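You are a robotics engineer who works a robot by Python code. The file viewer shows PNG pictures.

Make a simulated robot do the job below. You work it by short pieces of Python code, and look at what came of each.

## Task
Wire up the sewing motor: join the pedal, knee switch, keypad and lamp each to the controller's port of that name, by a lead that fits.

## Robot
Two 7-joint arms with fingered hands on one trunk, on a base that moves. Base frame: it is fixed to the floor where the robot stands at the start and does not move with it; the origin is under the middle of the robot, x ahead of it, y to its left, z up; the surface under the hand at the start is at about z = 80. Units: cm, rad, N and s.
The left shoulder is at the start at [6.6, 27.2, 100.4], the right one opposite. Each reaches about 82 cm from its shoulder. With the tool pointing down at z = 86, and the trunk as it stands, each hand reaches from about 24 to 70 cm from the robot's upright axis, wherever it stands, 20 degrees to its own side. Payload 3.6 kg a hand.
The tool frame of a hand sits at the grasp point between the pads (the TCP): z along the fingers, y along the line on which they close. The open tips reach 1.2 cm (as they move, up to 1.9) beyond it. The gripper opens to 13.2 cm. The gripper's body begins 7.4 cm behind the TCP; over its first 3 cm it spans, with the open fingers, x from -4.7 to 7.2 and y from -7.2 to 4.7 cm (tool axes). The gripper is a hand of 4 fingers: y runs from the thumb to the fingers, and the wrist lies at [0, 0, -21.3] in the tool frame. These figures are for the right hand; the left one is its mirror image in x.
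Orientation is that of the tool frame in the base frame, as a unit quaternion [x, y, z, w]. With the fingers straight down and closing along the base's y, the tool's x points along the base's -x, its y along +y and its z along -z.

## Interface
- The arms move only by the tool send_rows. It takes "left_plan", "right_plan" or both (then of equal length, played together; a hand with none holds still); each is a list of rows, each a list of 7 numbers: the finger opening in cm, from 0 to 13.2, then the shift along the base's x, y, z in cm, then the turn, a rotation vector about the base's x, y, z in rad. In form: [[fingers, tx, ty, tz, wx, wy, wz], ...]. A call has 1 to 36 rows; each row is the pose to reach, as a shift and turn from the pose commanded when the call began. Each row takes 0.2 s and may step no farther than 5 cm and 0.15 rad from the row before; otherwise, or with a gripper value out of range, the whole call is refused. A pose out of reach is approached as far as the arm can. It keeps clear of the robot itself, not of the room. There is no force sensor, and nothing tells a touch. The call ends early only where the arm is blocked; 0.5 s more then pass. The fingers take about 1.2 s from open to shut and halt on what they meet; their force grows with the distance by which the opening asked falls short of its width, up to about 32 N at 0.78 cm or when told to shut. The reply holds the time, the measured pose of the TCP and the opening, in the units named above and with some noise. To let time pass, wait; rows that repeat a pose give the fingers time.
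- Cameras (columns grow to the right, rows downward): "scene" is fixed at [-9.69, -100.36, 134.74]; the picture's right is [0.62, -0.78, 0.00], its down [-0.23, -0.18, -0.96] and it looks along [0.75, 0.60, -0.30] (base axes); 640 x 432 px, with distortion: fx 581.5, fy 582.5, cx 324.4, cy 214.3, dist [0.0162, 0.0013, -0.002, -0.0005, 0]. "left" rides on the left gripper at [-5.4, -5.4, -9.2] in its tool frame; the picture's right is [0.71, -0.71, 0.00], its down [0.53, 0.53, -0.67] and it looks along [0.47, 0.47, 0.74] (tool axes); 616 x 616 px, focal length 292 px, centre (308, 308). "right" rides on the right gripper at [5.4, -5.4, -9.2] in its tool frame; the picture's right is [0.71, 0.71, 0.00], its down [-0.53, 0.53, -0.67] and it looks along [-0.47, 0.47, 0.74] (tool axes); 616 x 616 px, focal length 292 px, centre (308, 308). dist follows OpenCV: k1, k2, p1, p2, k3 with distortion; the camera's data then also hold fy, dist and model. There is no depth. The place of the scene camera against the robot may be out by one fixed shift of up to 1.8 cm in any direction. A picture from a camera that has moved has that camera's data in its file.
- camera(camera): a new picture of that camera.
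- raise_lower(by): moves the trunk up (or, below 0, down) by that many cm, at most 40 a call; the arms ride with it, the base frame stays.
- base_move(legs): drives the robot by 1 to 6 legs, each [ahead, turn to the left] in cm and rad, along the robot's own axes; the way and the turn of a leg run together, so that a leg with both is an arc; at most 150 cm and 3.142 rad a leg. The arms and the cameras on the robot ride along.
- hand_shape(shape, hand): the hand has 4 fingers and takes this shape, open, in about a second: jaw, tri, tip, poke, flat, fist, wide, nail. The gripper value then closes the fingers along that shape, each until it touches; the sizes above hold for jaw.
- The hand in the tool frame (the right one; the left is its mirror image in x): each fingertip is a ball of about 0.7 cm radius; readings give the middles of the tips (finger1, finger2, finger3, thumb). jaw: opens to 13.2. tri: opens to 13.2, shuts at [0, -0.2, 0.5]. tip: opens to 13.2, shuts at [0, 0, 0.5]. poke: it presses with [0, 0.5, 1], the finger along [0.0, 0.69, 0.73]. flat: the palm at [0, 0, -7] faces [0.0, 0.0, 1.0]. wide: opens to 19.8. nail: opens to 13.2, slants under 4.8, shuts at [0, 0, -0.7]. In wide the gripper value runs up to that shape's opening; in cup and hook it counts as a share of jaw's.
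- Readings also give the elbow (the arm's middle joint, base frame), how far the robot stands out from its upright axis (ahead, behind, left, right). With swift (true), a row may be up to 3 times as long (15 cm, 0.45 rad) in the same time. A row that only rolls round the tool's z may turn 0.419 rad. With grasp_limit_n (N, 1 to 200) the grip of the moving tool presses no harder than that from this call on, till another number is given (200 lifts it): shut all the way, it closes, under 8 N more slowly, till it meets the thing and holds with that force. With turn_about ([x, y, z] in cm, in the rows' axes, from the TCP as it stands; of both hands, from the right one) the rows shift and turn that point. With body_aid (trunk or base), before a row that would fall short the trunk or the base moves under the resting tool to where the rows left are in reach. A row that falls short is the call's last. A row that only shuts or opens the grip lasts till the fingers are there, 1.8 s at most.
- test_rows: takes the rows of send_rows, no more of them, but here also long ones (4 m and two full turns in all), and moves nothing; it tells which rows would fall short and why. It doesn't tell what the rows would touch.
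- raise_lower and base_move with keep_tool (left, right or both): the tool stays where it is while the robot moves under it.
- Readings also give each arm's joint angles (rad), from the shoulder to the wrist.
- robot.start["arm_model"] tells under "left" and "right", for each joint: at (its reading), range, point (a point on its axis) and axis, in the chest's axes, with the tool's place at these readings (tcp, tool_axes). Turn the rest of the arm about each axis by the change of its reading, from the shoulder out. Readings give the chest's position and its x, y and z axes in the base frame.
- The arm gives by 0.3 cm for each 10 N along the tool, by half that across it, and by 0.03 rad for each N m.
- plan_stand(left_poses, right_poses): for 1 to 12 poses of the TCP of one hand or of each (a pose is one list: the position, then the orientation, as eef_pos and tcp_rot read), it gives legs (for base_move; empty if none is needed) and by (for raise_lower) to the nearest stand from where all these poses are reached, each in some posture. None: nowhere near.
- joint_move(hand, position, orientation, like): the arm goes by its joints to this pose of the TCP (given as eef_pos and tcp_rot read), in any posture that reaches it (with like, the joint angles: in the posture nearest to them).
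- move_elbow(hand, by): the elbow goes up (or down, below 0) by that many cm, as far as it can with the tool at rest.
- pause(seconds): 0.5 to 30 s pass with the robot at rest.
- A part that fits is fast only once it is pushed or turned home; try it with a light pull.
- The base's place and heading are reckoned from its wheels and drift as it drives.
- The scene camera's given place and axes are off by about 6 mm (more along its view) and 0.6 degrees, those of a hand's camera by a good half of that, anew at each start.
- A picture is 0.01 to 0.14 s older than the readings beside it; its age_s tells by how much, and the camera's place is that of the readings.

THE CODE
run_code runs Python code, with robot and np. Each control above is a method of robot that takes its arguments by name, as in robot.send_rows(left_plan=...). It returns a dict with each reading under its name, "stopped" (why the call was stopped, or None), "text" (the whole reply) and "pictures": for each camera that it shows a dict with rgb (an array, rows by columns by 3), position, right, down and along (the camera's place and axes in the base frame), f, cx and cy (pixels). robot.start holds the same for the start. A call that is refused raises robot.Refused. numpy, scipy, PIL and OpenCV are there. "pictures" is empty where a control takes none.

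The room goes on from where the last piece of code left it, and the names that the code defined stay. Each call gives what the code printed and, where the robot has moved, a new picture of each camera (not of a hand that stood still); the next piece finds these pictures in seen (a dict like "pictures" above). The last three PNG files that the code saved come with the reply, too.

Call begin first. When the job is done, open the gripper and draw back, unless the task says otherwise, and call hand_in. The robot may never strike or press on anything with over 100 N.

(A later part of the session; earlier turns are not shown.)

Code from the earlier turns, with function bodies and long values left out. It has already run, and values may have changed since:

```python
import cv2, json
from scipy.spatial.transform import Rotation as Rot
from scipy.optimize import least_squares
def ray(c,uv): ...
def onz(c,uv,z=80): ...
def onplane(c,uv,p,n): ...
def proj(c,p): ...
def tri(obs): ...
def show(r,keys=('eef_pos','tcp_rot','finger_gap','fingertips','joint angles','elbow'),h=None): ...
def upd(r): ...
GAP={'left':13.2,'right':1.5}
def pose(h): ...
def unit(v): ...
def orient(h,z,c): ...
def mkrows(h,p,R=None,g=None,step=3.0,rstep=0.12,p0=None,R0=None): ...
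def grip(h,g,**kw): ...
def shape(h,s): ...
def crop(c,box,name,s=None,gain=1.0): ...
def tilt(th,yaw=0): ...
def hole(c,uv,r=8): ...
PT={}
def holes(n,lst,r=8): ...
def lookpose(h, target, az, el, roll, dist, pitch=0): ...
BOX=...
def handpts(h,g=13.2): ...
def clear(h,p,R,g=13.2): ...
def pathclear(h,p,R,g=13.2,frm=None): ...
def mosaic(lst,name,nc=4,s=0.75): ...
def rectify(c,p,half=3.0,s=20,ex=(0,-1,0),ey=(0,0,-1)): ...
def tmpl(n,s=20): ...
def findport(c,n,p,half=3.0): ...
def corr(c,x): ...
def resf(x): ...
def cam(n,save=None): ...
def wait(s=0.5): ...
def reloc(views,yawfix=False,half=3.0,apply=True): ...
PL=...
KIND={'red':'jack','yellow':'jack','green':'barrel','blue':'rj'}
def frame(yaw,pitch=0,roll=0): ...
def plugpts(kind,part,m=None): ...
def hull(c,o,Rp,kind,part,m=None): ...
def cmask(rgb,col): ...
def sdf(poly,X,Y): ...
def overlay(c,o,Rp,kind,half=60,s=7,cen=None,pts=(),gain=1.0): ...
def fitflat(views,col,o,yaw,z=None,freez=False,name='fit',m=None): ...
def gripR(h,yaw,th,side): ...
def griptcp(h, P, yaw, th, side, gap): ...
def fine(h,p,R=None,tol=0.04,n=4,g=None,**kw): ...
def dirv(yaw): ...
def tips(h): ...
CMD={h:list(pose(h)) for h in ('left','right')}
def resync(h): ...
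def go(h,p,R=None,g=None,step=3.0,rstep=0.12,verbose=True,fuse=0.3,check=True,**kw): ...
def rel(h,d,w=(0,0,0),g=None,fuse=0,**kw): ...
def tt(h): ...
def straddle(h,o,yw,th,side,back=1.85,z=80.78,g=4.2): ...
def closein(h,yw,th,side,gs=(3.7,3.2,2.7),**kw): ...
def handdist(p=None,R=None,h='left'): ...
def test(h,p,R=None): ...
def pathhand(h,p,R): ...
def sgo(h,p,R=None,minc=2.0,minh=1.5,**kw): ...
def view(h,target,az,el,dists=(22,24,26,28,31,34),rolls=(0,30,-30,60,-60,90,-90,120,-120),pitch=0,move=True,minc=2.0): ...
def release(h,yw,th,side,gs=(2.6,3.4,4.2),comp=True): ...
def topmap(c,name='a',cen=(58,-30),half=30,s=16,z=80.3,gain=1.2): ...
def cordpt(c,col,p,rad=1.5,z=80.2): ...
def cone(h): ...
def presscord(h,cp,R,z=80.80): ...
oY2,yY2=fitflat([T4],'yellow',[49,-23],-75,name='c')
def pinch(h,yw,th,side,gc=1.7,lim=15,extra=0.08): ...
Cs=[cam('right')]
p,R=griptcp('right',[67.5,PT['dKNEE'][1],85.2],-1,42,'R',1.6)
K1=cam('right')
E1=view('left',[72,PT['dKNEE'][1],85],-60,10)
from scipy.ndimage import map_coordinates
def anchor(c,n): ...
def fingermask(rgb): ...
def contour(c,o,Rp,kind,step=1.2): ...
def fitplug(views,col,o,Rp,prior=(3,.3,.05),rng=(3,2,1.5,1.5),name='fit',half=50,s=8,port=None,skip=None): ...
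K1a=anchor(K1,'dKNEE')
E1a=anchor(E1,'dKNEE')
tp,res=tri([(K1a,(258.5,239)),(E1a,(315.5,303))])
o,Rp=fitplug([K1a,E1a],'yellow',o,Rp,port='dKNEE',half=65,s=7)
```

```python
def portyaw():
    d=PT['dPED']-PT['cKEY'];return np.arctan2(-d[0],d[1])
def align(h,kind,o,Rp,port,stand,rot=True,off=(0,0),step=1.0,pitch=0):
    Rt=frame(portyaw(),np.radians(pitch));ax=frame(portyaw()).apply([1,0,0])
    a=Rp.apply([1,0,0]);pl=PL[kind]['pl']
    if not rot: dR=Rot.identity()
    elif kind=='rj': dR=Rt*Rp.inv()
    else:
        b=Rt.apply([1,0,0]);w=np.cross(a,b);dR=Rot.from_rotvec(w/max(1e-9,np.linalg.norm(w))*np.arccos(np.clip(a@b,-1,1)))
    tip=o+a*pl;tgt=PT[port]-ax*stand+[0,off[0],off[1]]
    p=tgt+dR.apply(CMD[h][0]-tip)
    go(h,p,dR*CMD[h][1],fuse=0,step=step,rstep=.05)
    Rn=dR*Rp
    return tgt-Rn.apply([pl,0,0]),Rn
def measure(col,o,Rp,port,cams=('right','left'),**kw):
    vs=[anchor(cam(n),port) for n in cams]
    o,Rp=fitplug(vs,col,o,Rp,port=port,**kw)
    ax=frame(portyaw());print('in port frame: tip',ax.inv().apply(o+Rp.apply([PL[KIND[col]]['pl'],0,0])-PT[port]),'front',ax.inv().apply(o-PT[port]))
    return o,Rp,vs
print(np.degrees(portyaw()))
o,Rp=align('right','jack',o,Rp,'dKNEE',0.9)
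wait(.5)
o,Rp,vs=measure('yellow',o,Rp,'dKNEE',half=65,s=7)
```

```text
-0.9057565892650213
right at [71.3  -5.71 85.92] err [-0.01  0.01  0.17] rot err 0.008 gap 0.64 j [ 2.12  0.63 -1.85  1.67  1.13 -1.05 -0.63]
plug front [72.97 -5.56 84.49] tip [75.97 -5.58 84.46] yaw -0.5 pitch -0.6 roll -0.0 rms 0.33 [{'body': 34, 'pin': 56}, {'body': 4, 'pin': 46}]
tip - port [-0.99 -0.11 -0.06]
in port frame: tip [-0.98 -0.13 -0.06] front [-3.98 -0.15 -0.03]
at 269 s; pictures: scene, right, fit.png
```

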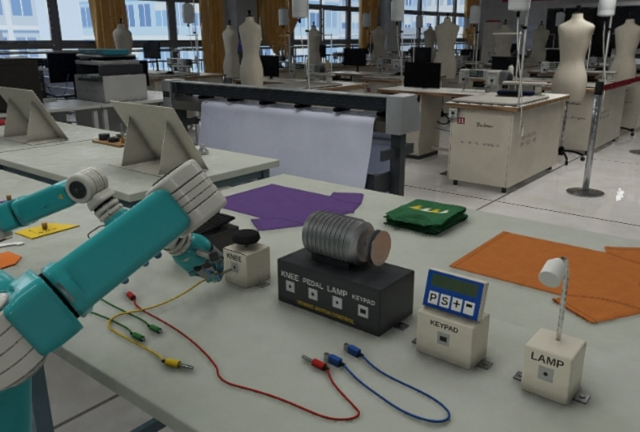

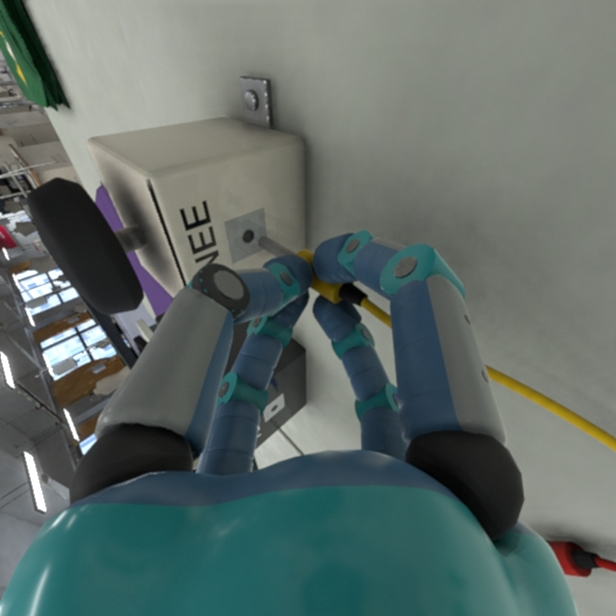

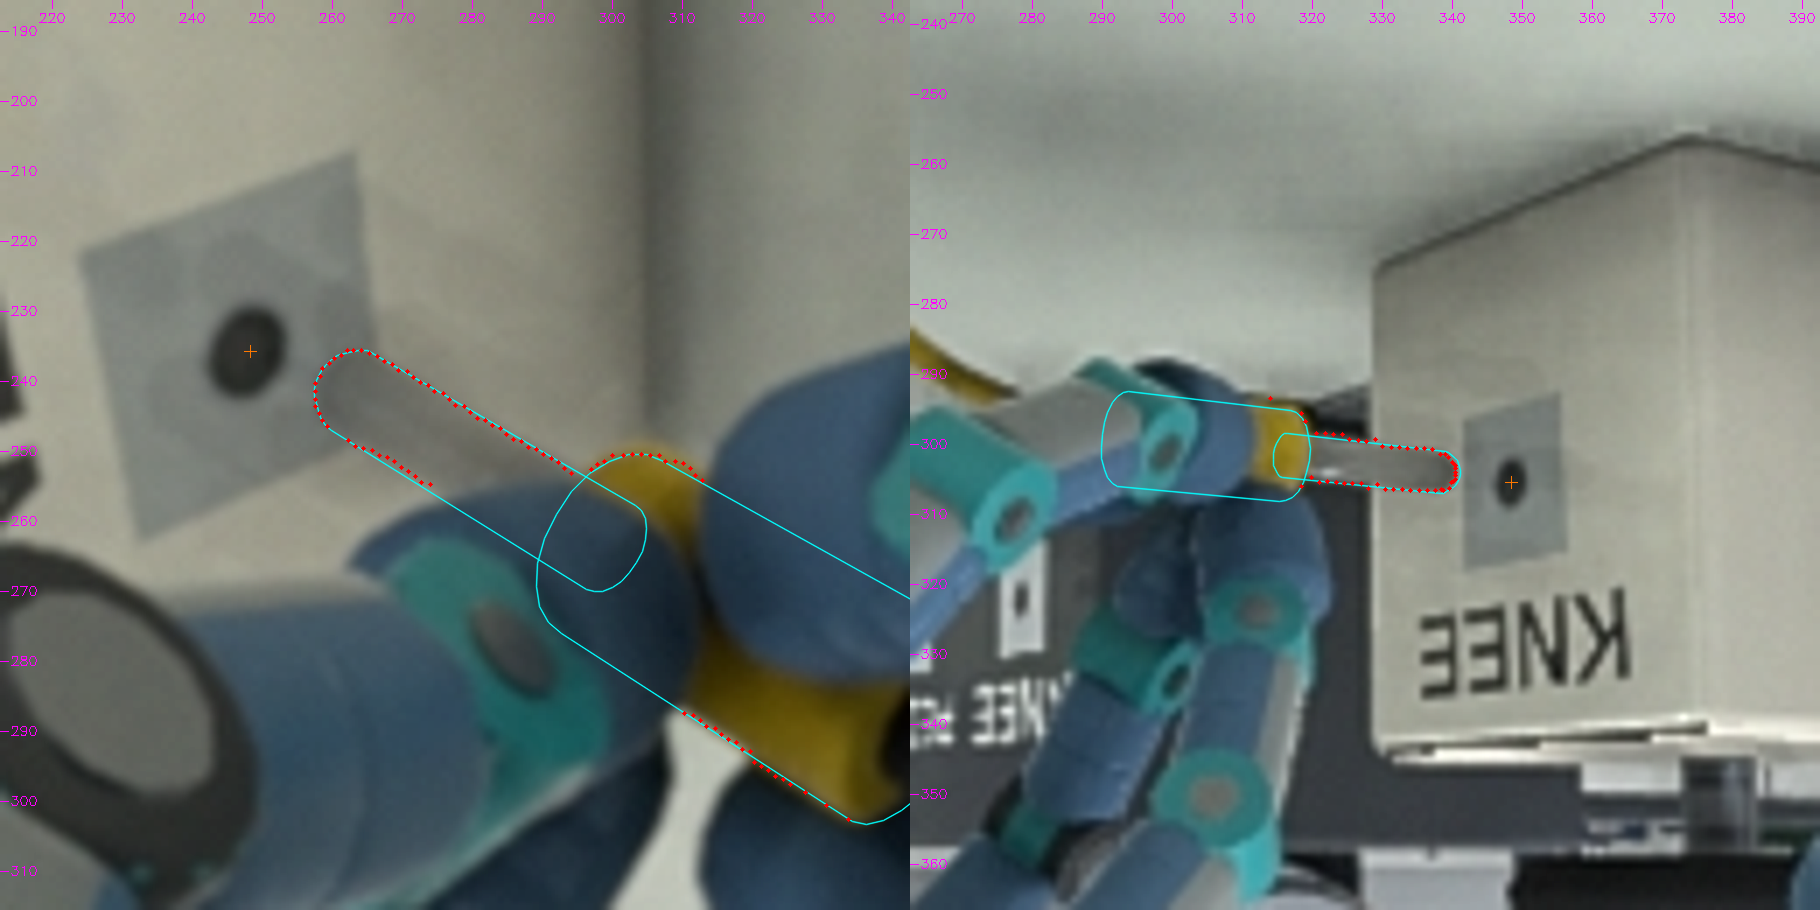

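```python
o,Rp=align('right','jack',o,Rp,'dKNEE',0.7,rot=False);wait(.5)
o,Rp,vs=measure('yellow',o,Rp,'dKNEE',half=40,s=10,name='a')
o,Rp=align('right','jack',o,Rp,'dKNEE',0.2,rot=False)
AX=frame(portyaw()).apply([1,0,0])
def both(name,p,half=45,s=7,cams=('right','left')):
    cs=[cam(n) for n in cams]
    mosaic([overlay(c,p,None,None,half=half,s=s,gain=1.3) for c in cs],name,3,1);return cs
rel('right',AX*0.8,step=.2);wait(.5)
both('b',PT['dKNEE']-AX*1.5);print(tt('right'))
```

```text
right at [71.62 -5.69 85.83] err [ 0.03 -0.09  0.02] rot err 0.007 gap 0.61 j [ 2.12  0.62 -1.85  1.66  1.13 -1.05 -0.64]
no anchor right 0.8187523
plug front [73.36 -5.52 84.51] tip [76.36 -5.57 84.49] yaw -0.9 pitch -0.5 roll -0.0 rms 0.31 [{'body': 33, 'pin': 56}, {'body': 5, 'pin': 45}]
tip - port [-0.6  -0.1  -0.04]
in port frame: tip [-0.6  -0.11 -0.04] front [-3.6  -0.11 -0.01]
right at [71.94 -5.41 85.87] err [-0.05  0.09  0.02] rot err 0.008 gap 0.61 j [ 2.12  0.62 -1.85  1.63  1.14 -1.04 -0.65]
right at [72.84 -5.62 85.71] err [ 0.05 -0.11 -0.14] rot err 0.008 gap 0.61 j [ 2.11  0.61 -1.85  1.6   1.14 -1.03 -0.68]
[ 1.45  0.    0.5   0.02  1.49  0.4  -0.64  0.01  0.53  0.01 -0.49  0.48]
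at 273 s; pictures: scene, right, a.png, b.png
```

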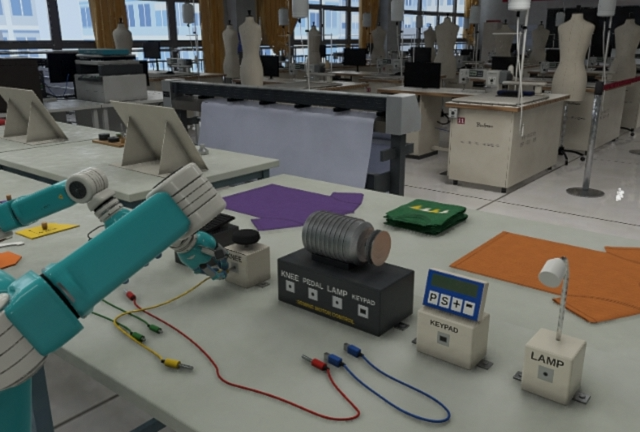

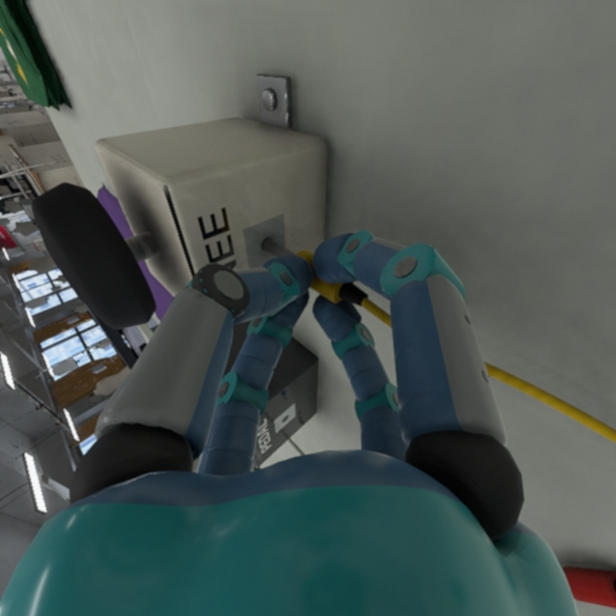

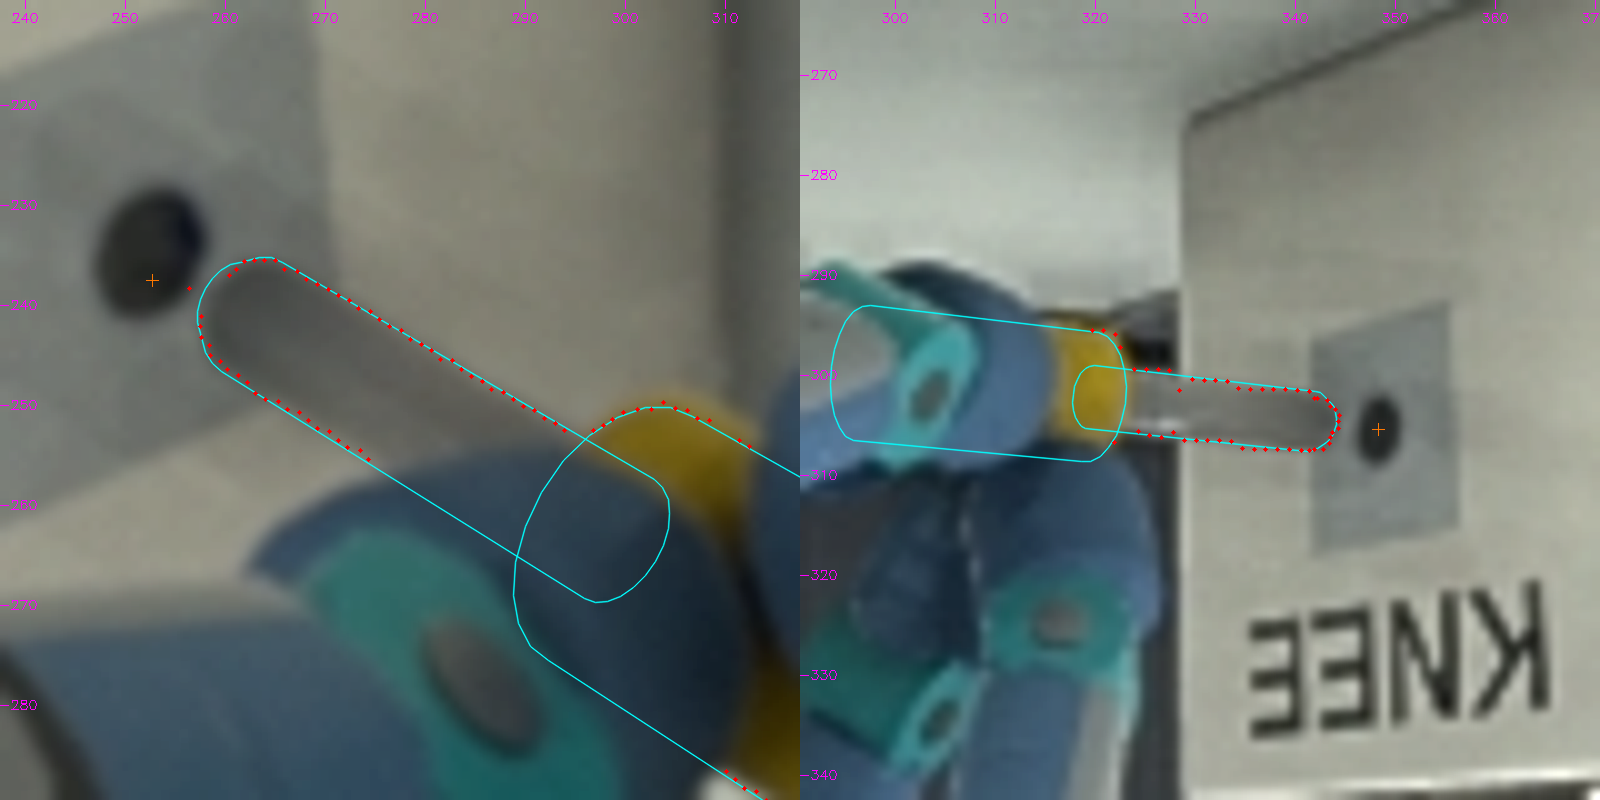

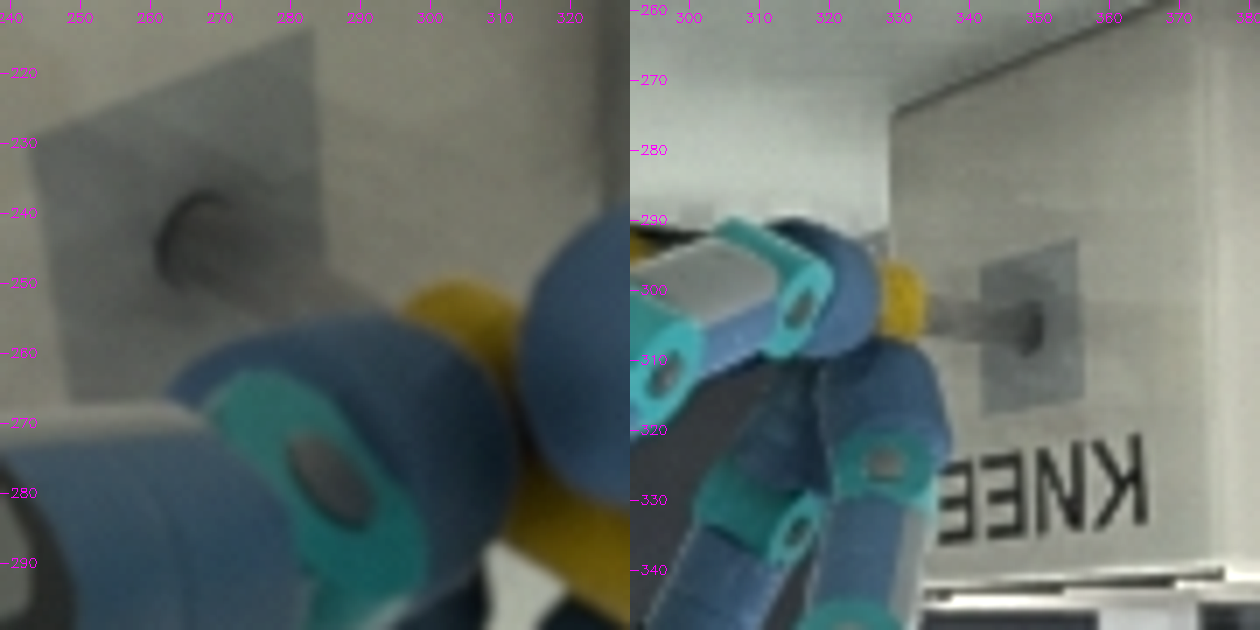

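```python
def pushlog(h,steps,p,name='a',half=45,s=4,cams=('right','left'),step=.2):
    ims=[[] for _ in cams]
    for d in steps:
        rel(h,AX*d,step=step,verbose=False,check=False);wait(.5)
        print('d',d,'err',pose(h)[0]-CMD[h][0],'rot',(pose(h)[1]*CMD[h][1].inv()).as_rotvec()*100,tt(h))
        for k,n in enumerate(cams): ims[k].append(overlay(cam(n),p,None,None,half=half,s=s,gain=1.3,cen=(305,270) if n==h else None))
    mosaic(sum(ims,[]),name,len(steps),1)
pushlog('right',[.6,.6,.5,.4],PT['dKNEE']-AX*1.5,half=55)
```

```text
d 0.6 err [ 0.08  0.01 -0.08] rot [ 0.46  0.44 -0.38] [ 1.45  0.    0.5   0.02  1.49  0.4  -0.64  0.01  0.53  0.01 -0.25  0.24]
d 0.6 err [ 0.07 -0.18 -0.06] rot [ 0.46  0.44 -0.38] [ 1.41  0.01  0.35  0.02  1.49  0.4  -0.64  0.01  0.53  0.01 -0.25  0.24]
d 0.5 err [-0.17 -0.05  0.  ] rot [ 0.32  0.79 -0.44] [ 1.41  0.01  0.35  0.02  1.49  0.4  -0.64  0.01  0.53  0.01 -0.19  0.36]
d 0.4 err [-0.38 -0.03  0.03] rot [ 0.29  0.57 -0.17] [ 1.41  0.01  0.35  0.02  1.49  0.4  -0.64  0.01  0.53  0.01 -0.19  0.36]
at 279 s; pictures: scene, right, a.png
```

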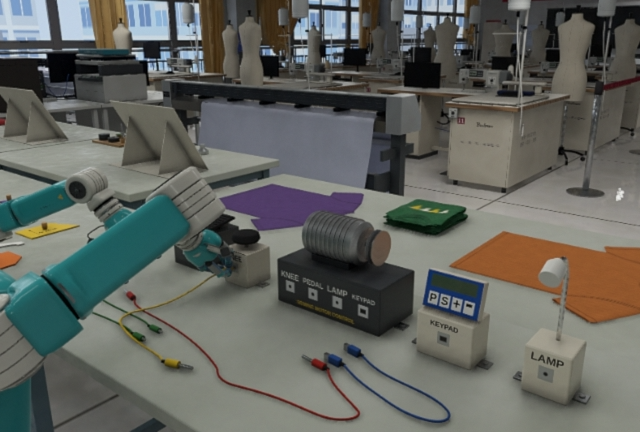

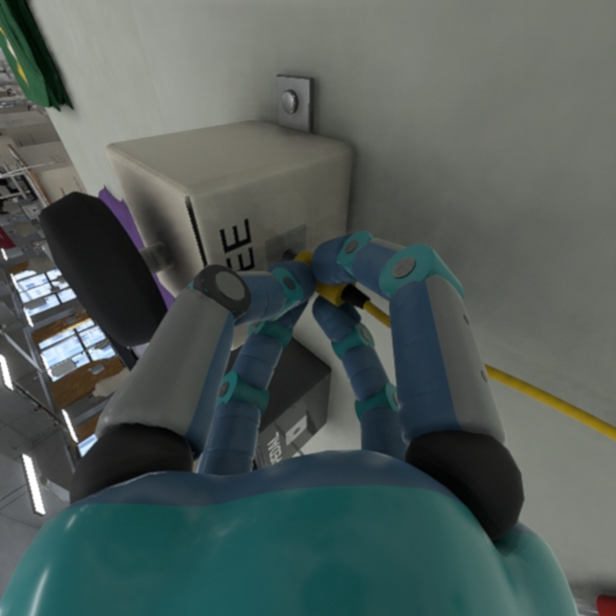

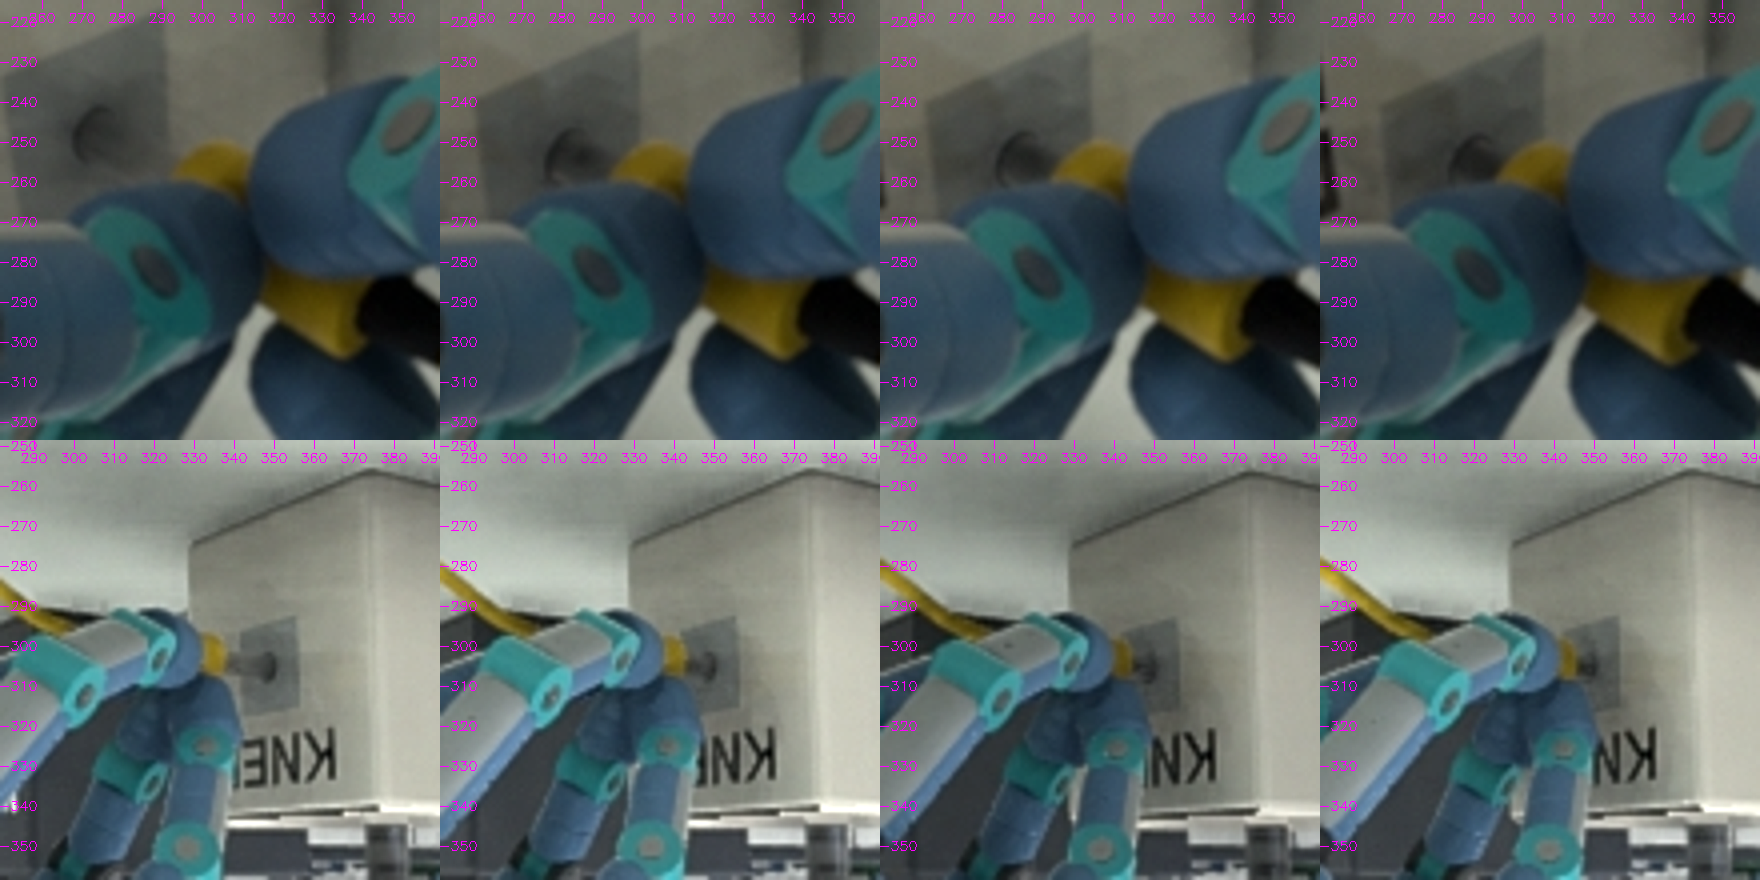

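```python
pushlog('right',[.25,.25,.25],PT['dKNEE']-AX*1.0,half=40,s=7)
```

```text
d 0.25 err [-0.25 -0.06  0.  ] rot [ 0.22  0.09 -0.11] [ 1.41  0.01  0.35  0.02  1.49  0.4  -0.64  0.01  0.53  0.01 -0.19  0.36]
d 0.25 err [-0.29 -0.03  0.05] rot [ 0.11  0.36 -0.04] [ 1.41  0.01  0.35  0.02  1.49  0.4  -0.64  0.01  0.53  0.01 -0.19  0.36]
d 0.25 err [-0.44  0.    0.  ] rot [ 0.29  0.57 -0.17] [ 1.41  0.01  0.35  0.02  1.49  0.4  -0.64  0.01  0.53  0.01 -0.19  0.36]
at 283 s; pictures: scene, right, a.png
```

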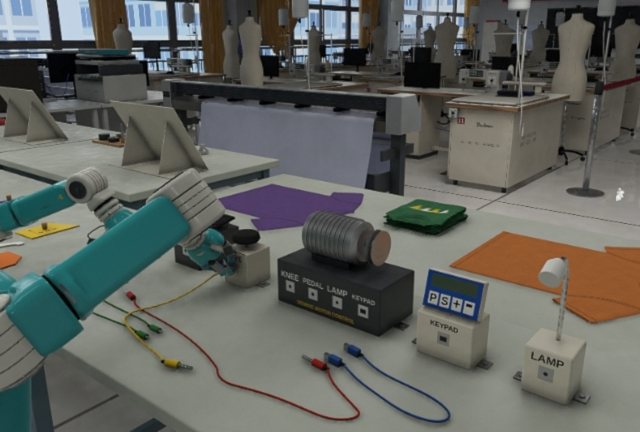

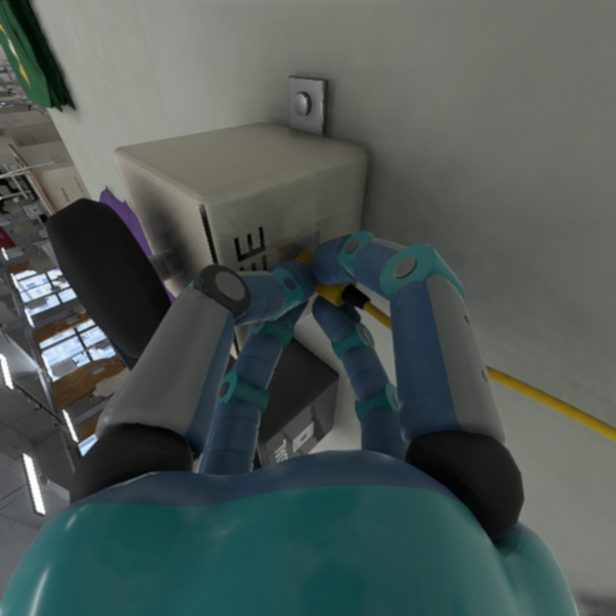

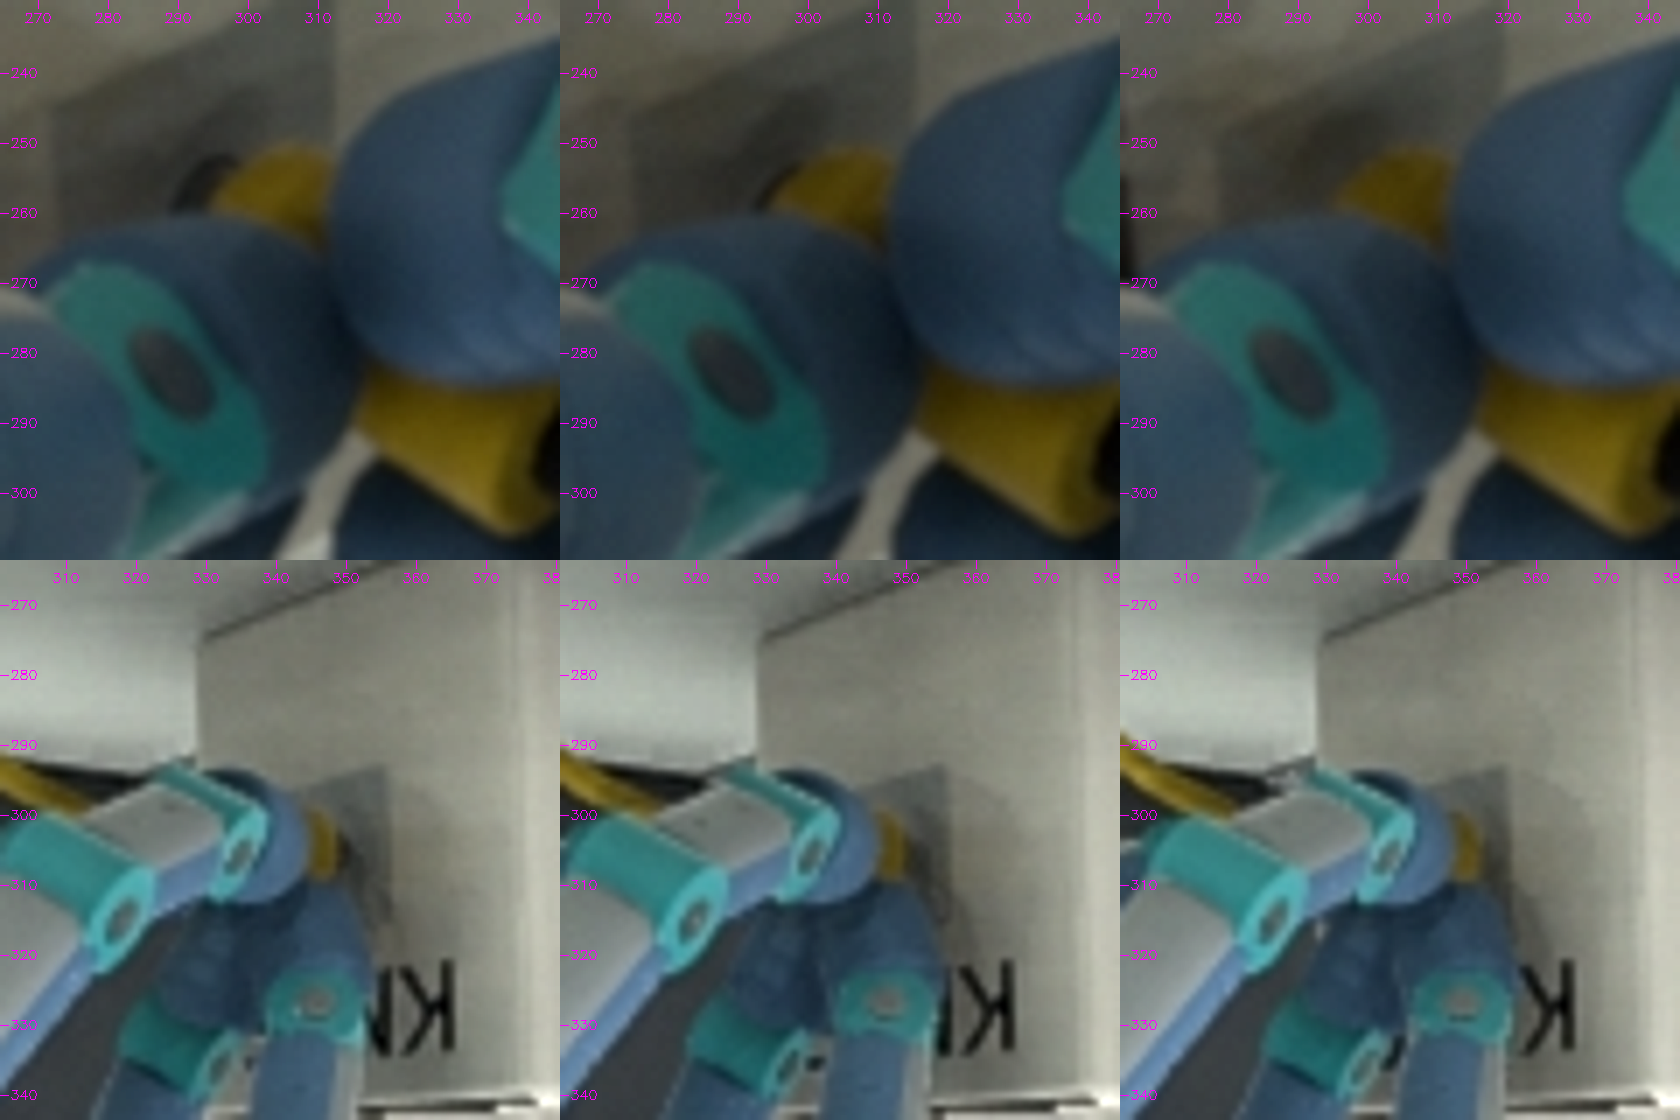

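```python
pushlog('right',[0.0,.2,.2],PT['dKNEE']-AX*1.0,half=40,s=7)
```

```text
d 0.0 err [-0.44  0.    0.  ] rot [ 0.29  0.57 -0.17] [ 1.41  0.01  0.35  0.02  1.49  0.4  -0.64  0.01  0.53  0.01 -0.19  0.36]
d 0.2 err [-0.32 -0.05 -0.01] rot [ 0.11  0.36 -0.04] [ 1.41  0.01  0.35  0.02  1.49  0.4  -0.64  0.01  0.53  0.01 -0.19  0.36]
d 0.2 err [-0.5  -0.03 -0.04] rot [ 0.11  0.5  -0.24] [ 1.44  0.04  0.36  0.07  1.54  0.32 -0.64  0.01  0.53  0.01 -0.19  0.36]
at 286 s; pictures: scene, a.png
```

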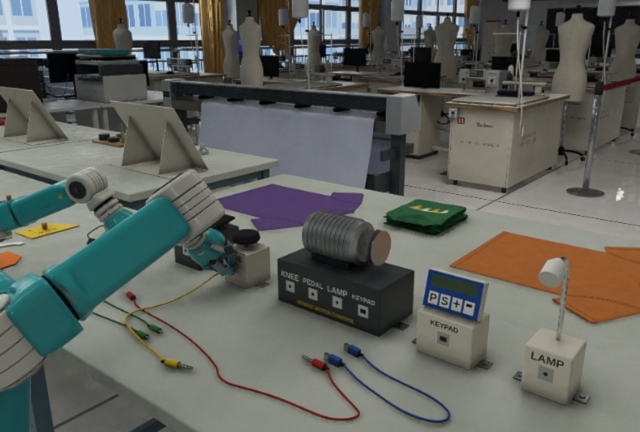

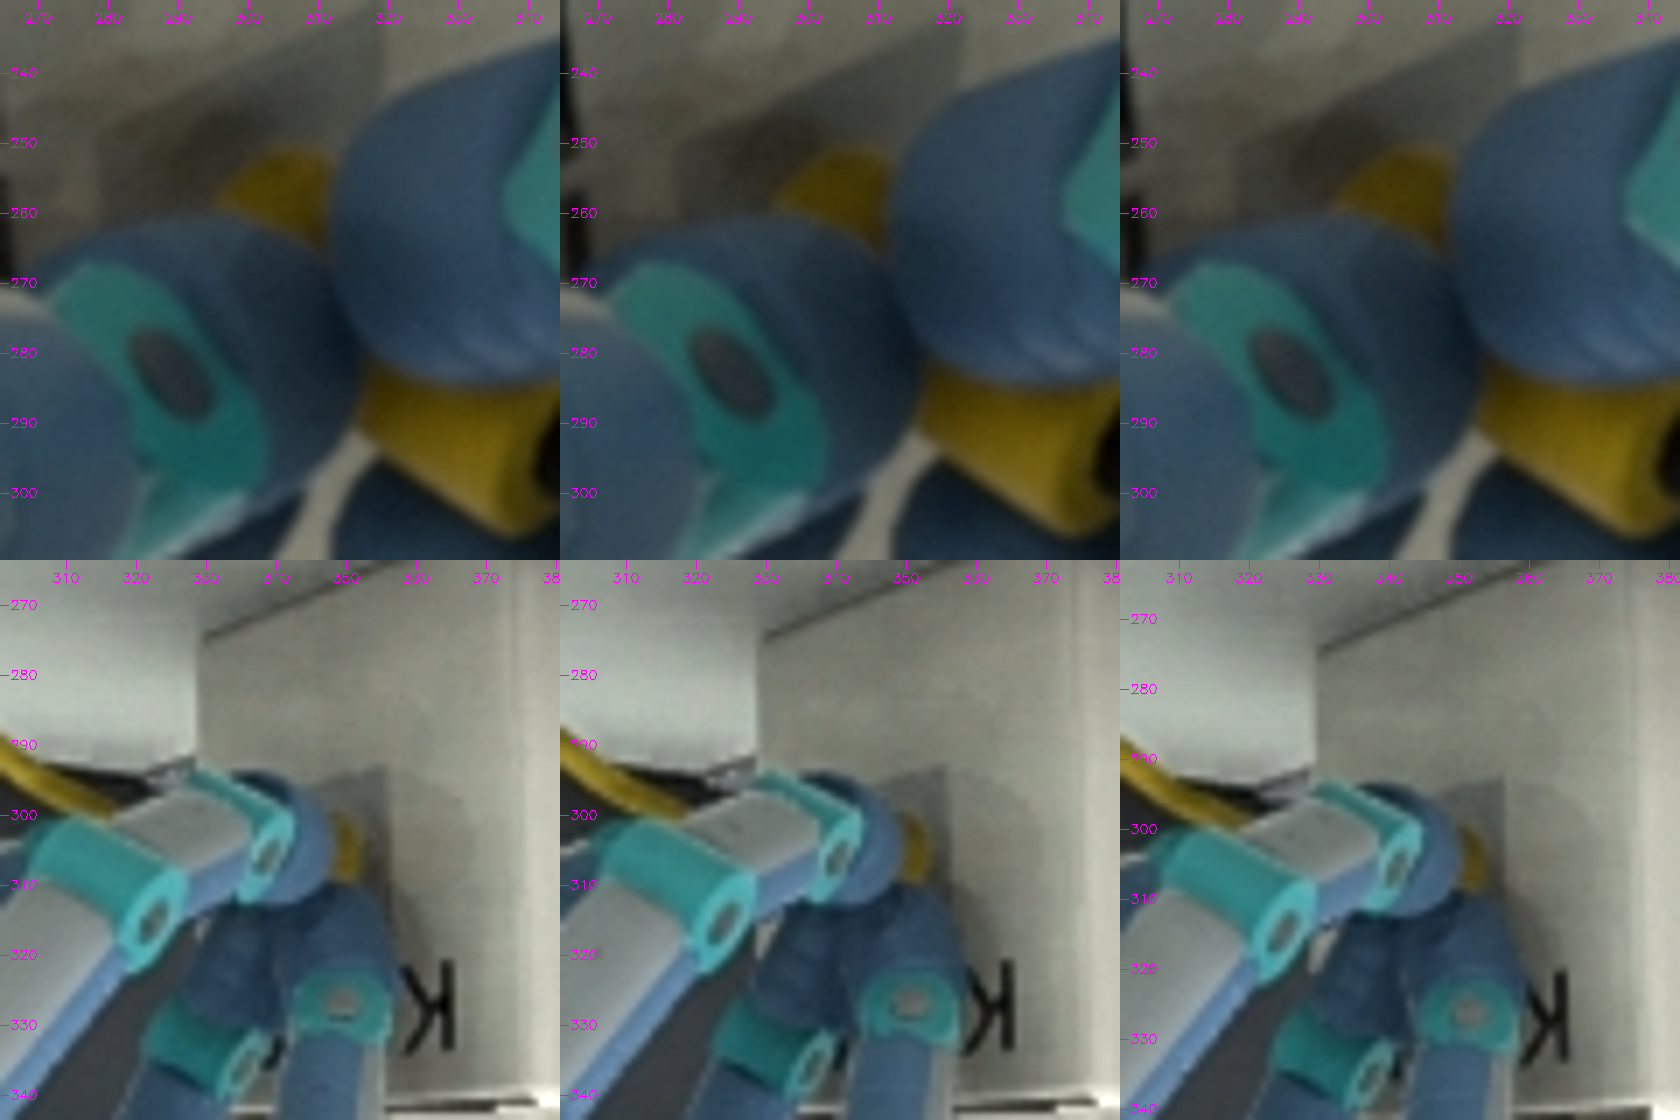

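```python
pushlog('right',[-.4,-.25,.65],PT['dKNEE']-AX*1.0,half=40,s=7)
def letgo(h,g=2.8):
    GAP[h]=g;upd(robot.send_rows(**{h+'_plan':[[g,0,0,0,0,0,0]]}));print('open',tt(h),pose(h)[0]-CMD[h][0])
    rel(h,-AX*0.9+[0,0,0.2],step=.5,verbose=False,check=False);print(tt(h))
    rel(h,-AX*0.5+[0,0,0.3],g=3.6,step=.5,verbose=False,check=False)
    rel(h,-AX*1.0+[0,0,3.0],step=1,verbose=False,check=False)
    rel(h,-AX*5+[0,0,3.0],step=2)
letgo('right')
cs=both('b',PT['dKNEE']-AX*1.0,half=45,s=8)
```

```text
d -0.4 err [-0.12 -0.05 -0.04] rot [ 0.18  0.33 -0.21] [ 1.38  0.    0.38 -0.04  1.57  0.39 -0.64  0.01  0.53  0.01 -0.19  0.36]
d -0.25 err [-0.11 -0.11 -0.02] rot [ 0.2  -0.18 -0.32] [ 1.5  -0.05  0.42 -0.04  1.57  0.39 -0.63 -0.02  0.61  0.01 -0.32  0.41]
d 0.65 err [-0.49 -0.06  0.07] rot [ 0.11  0.5  -0.24] [ 1.5  -0.05  0.42 -0.04  1.57  0.39 -0.57 -0.01  0.61 -0.04 -0.16  0.26]
open [ 2.32 -0.04  0.49  0.04  2.29  0.53 -1.38  0.07  0.18 -0.05 -1.25  0.15] [-0.64  0.08 -0.13]
[ 1.89 -0.05  0.4  -0.01  1.9   0.55 -1.56 -0.03  0.34 -0.06 -1.62  0.41]
right at [68.53 -5.41 92.43] err [-0.11  0.03  0.08] rot err 0.006 gap 3.52 j [ 2.25  0.7  -1.8   1.75  1.26 -1.12 -0.68]
at 297 s; pictures: scene, right, a.png, b.png
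```

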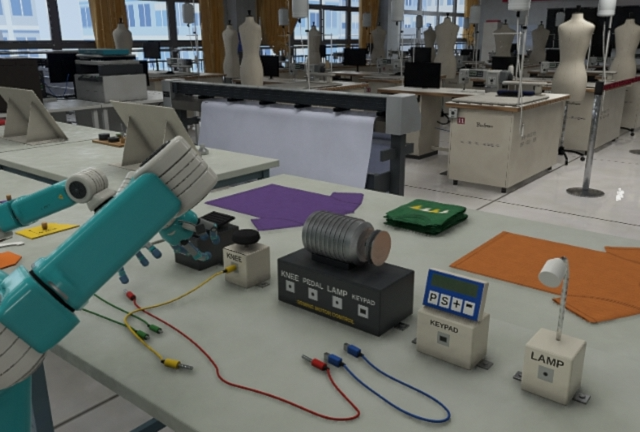

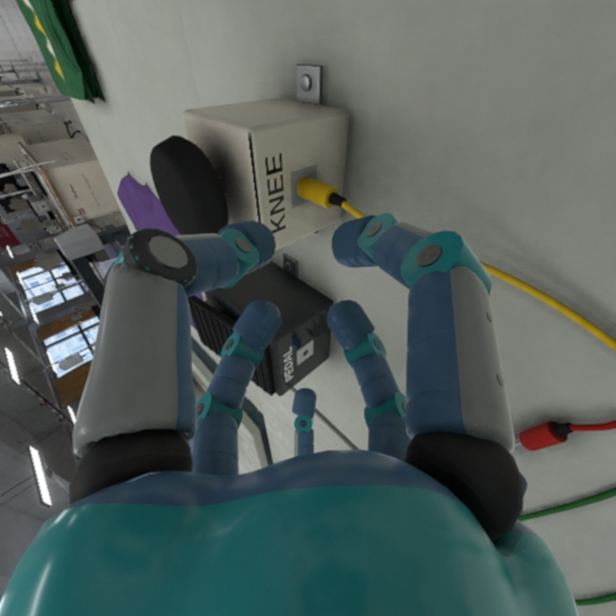

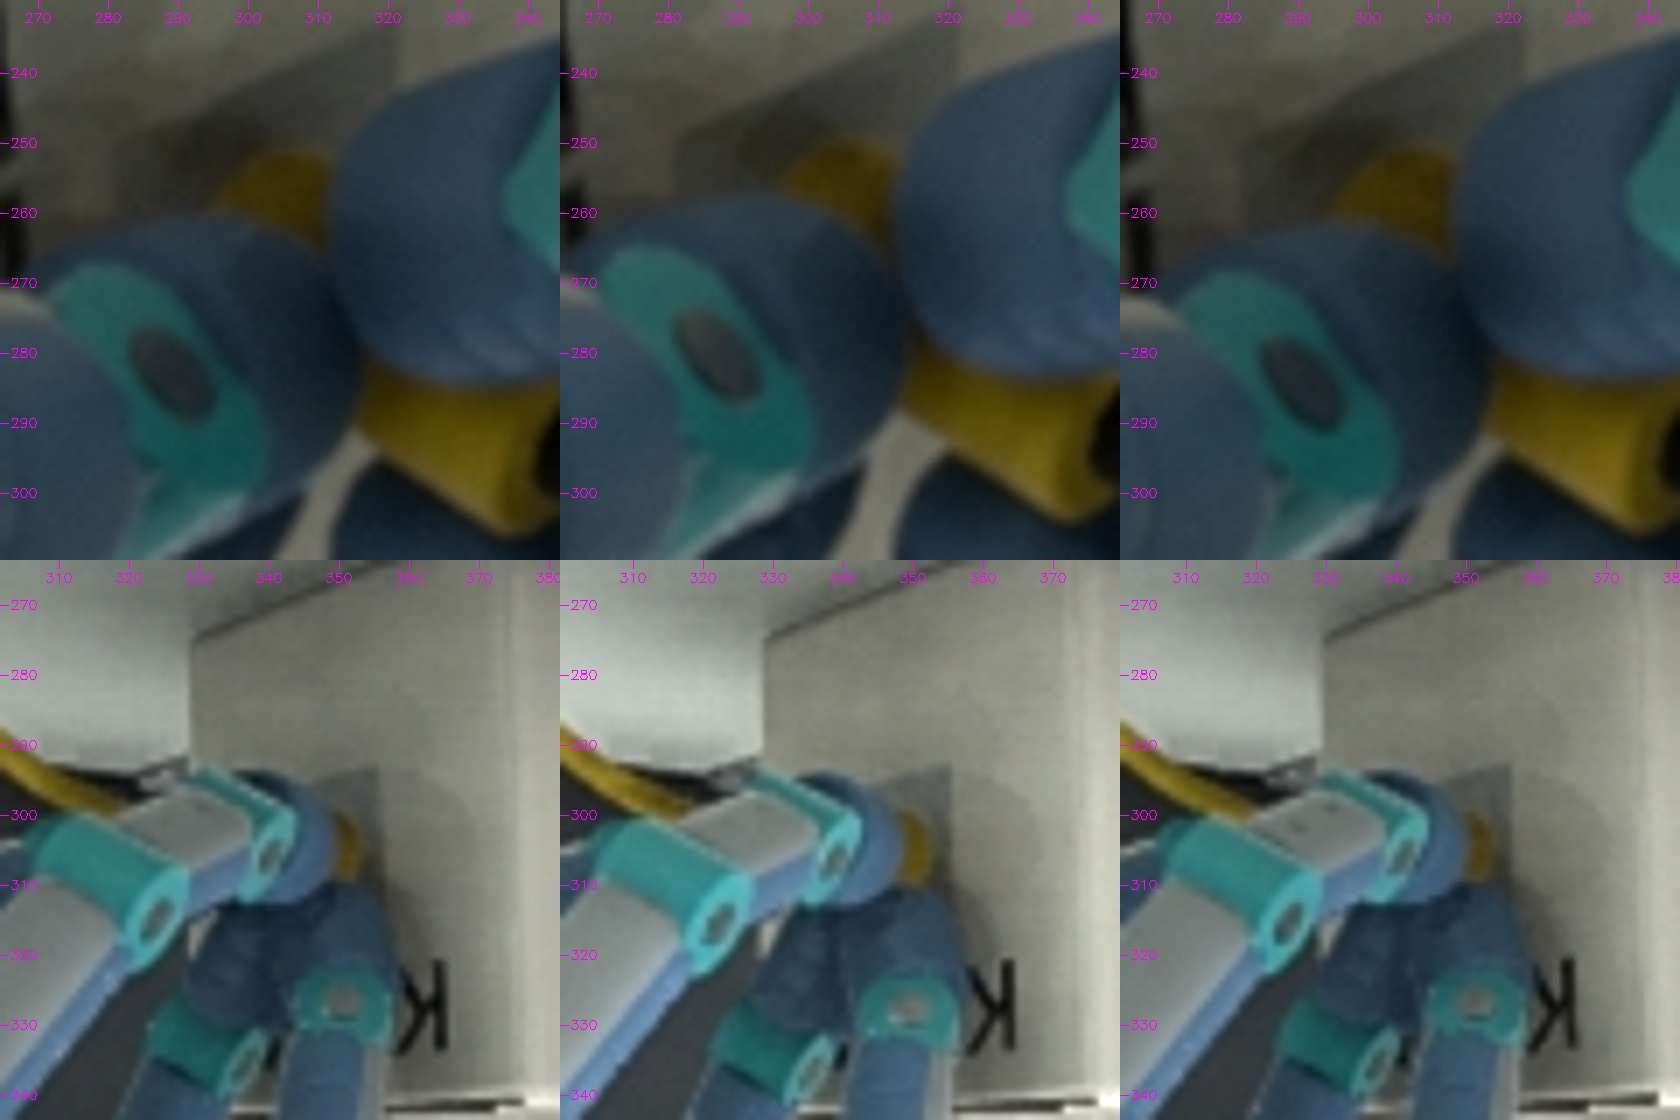

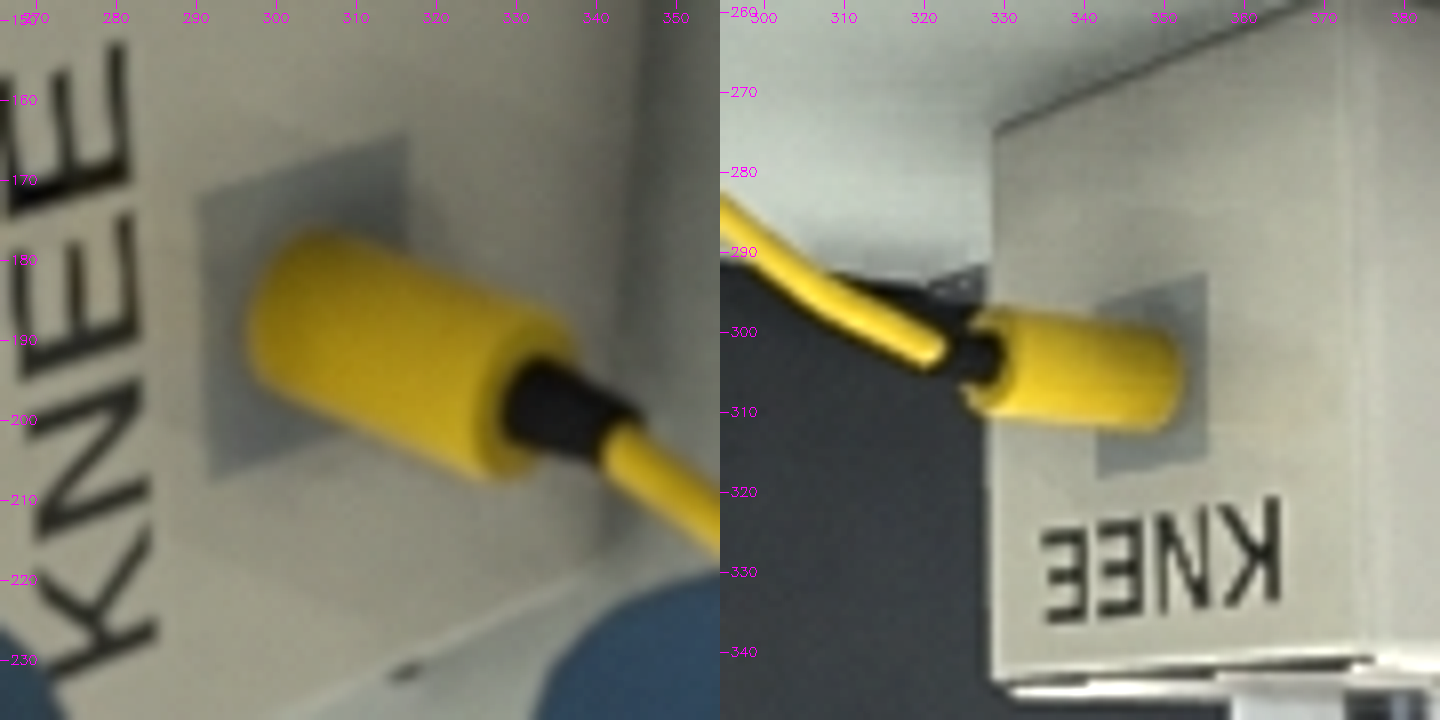

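```python
def addplug(port): 
    p=PT[port];BOX.append(([p[0]-6,p[1]-.8,80],[p[0],p[1]+.8,85.2]));BOX.append(([p[0]-11,p[1]-1.5,80],[p[0]-6,p[1]+1.5,83.3]))
addplug('dKNEE')
rel('left',[-4,8,8])
rel('right',[-8,-8,4])
grip('right',13.2)
T4=view('right',[47,-24,80],-40,55,dists=(24,28),rolls=(0,30,-30))
topmap(T4,'a',cen=(52,-18),half=20,s=20);
```

```text
left at [60.32 16.42 95.45] err [0.29 0.14 0.05] rot err 0.004 gap 13.18 j [ 1.32  1.09 -0.55  1.92 -1.48  1.42  2.43]
right at [ 60.84 -13.51  96.24] err [ 0.2  -0.07 -0.11] rot err 0.006 gap 3.52 j [ 2.38  1.03 -1.79  2.15  1.31 -1.2  -0.65]
right gap 13.13 tips [[7.37, -0.06, 0.56], [0.03, 7.33, 0.46], [-7.28, 0.02, 0.51], [0.05, -7.36, 0.5]] None
view 24 0 [ 41.44 -19.33  89.63]
at 305 s; pictures: scene, right, left, a.png
```

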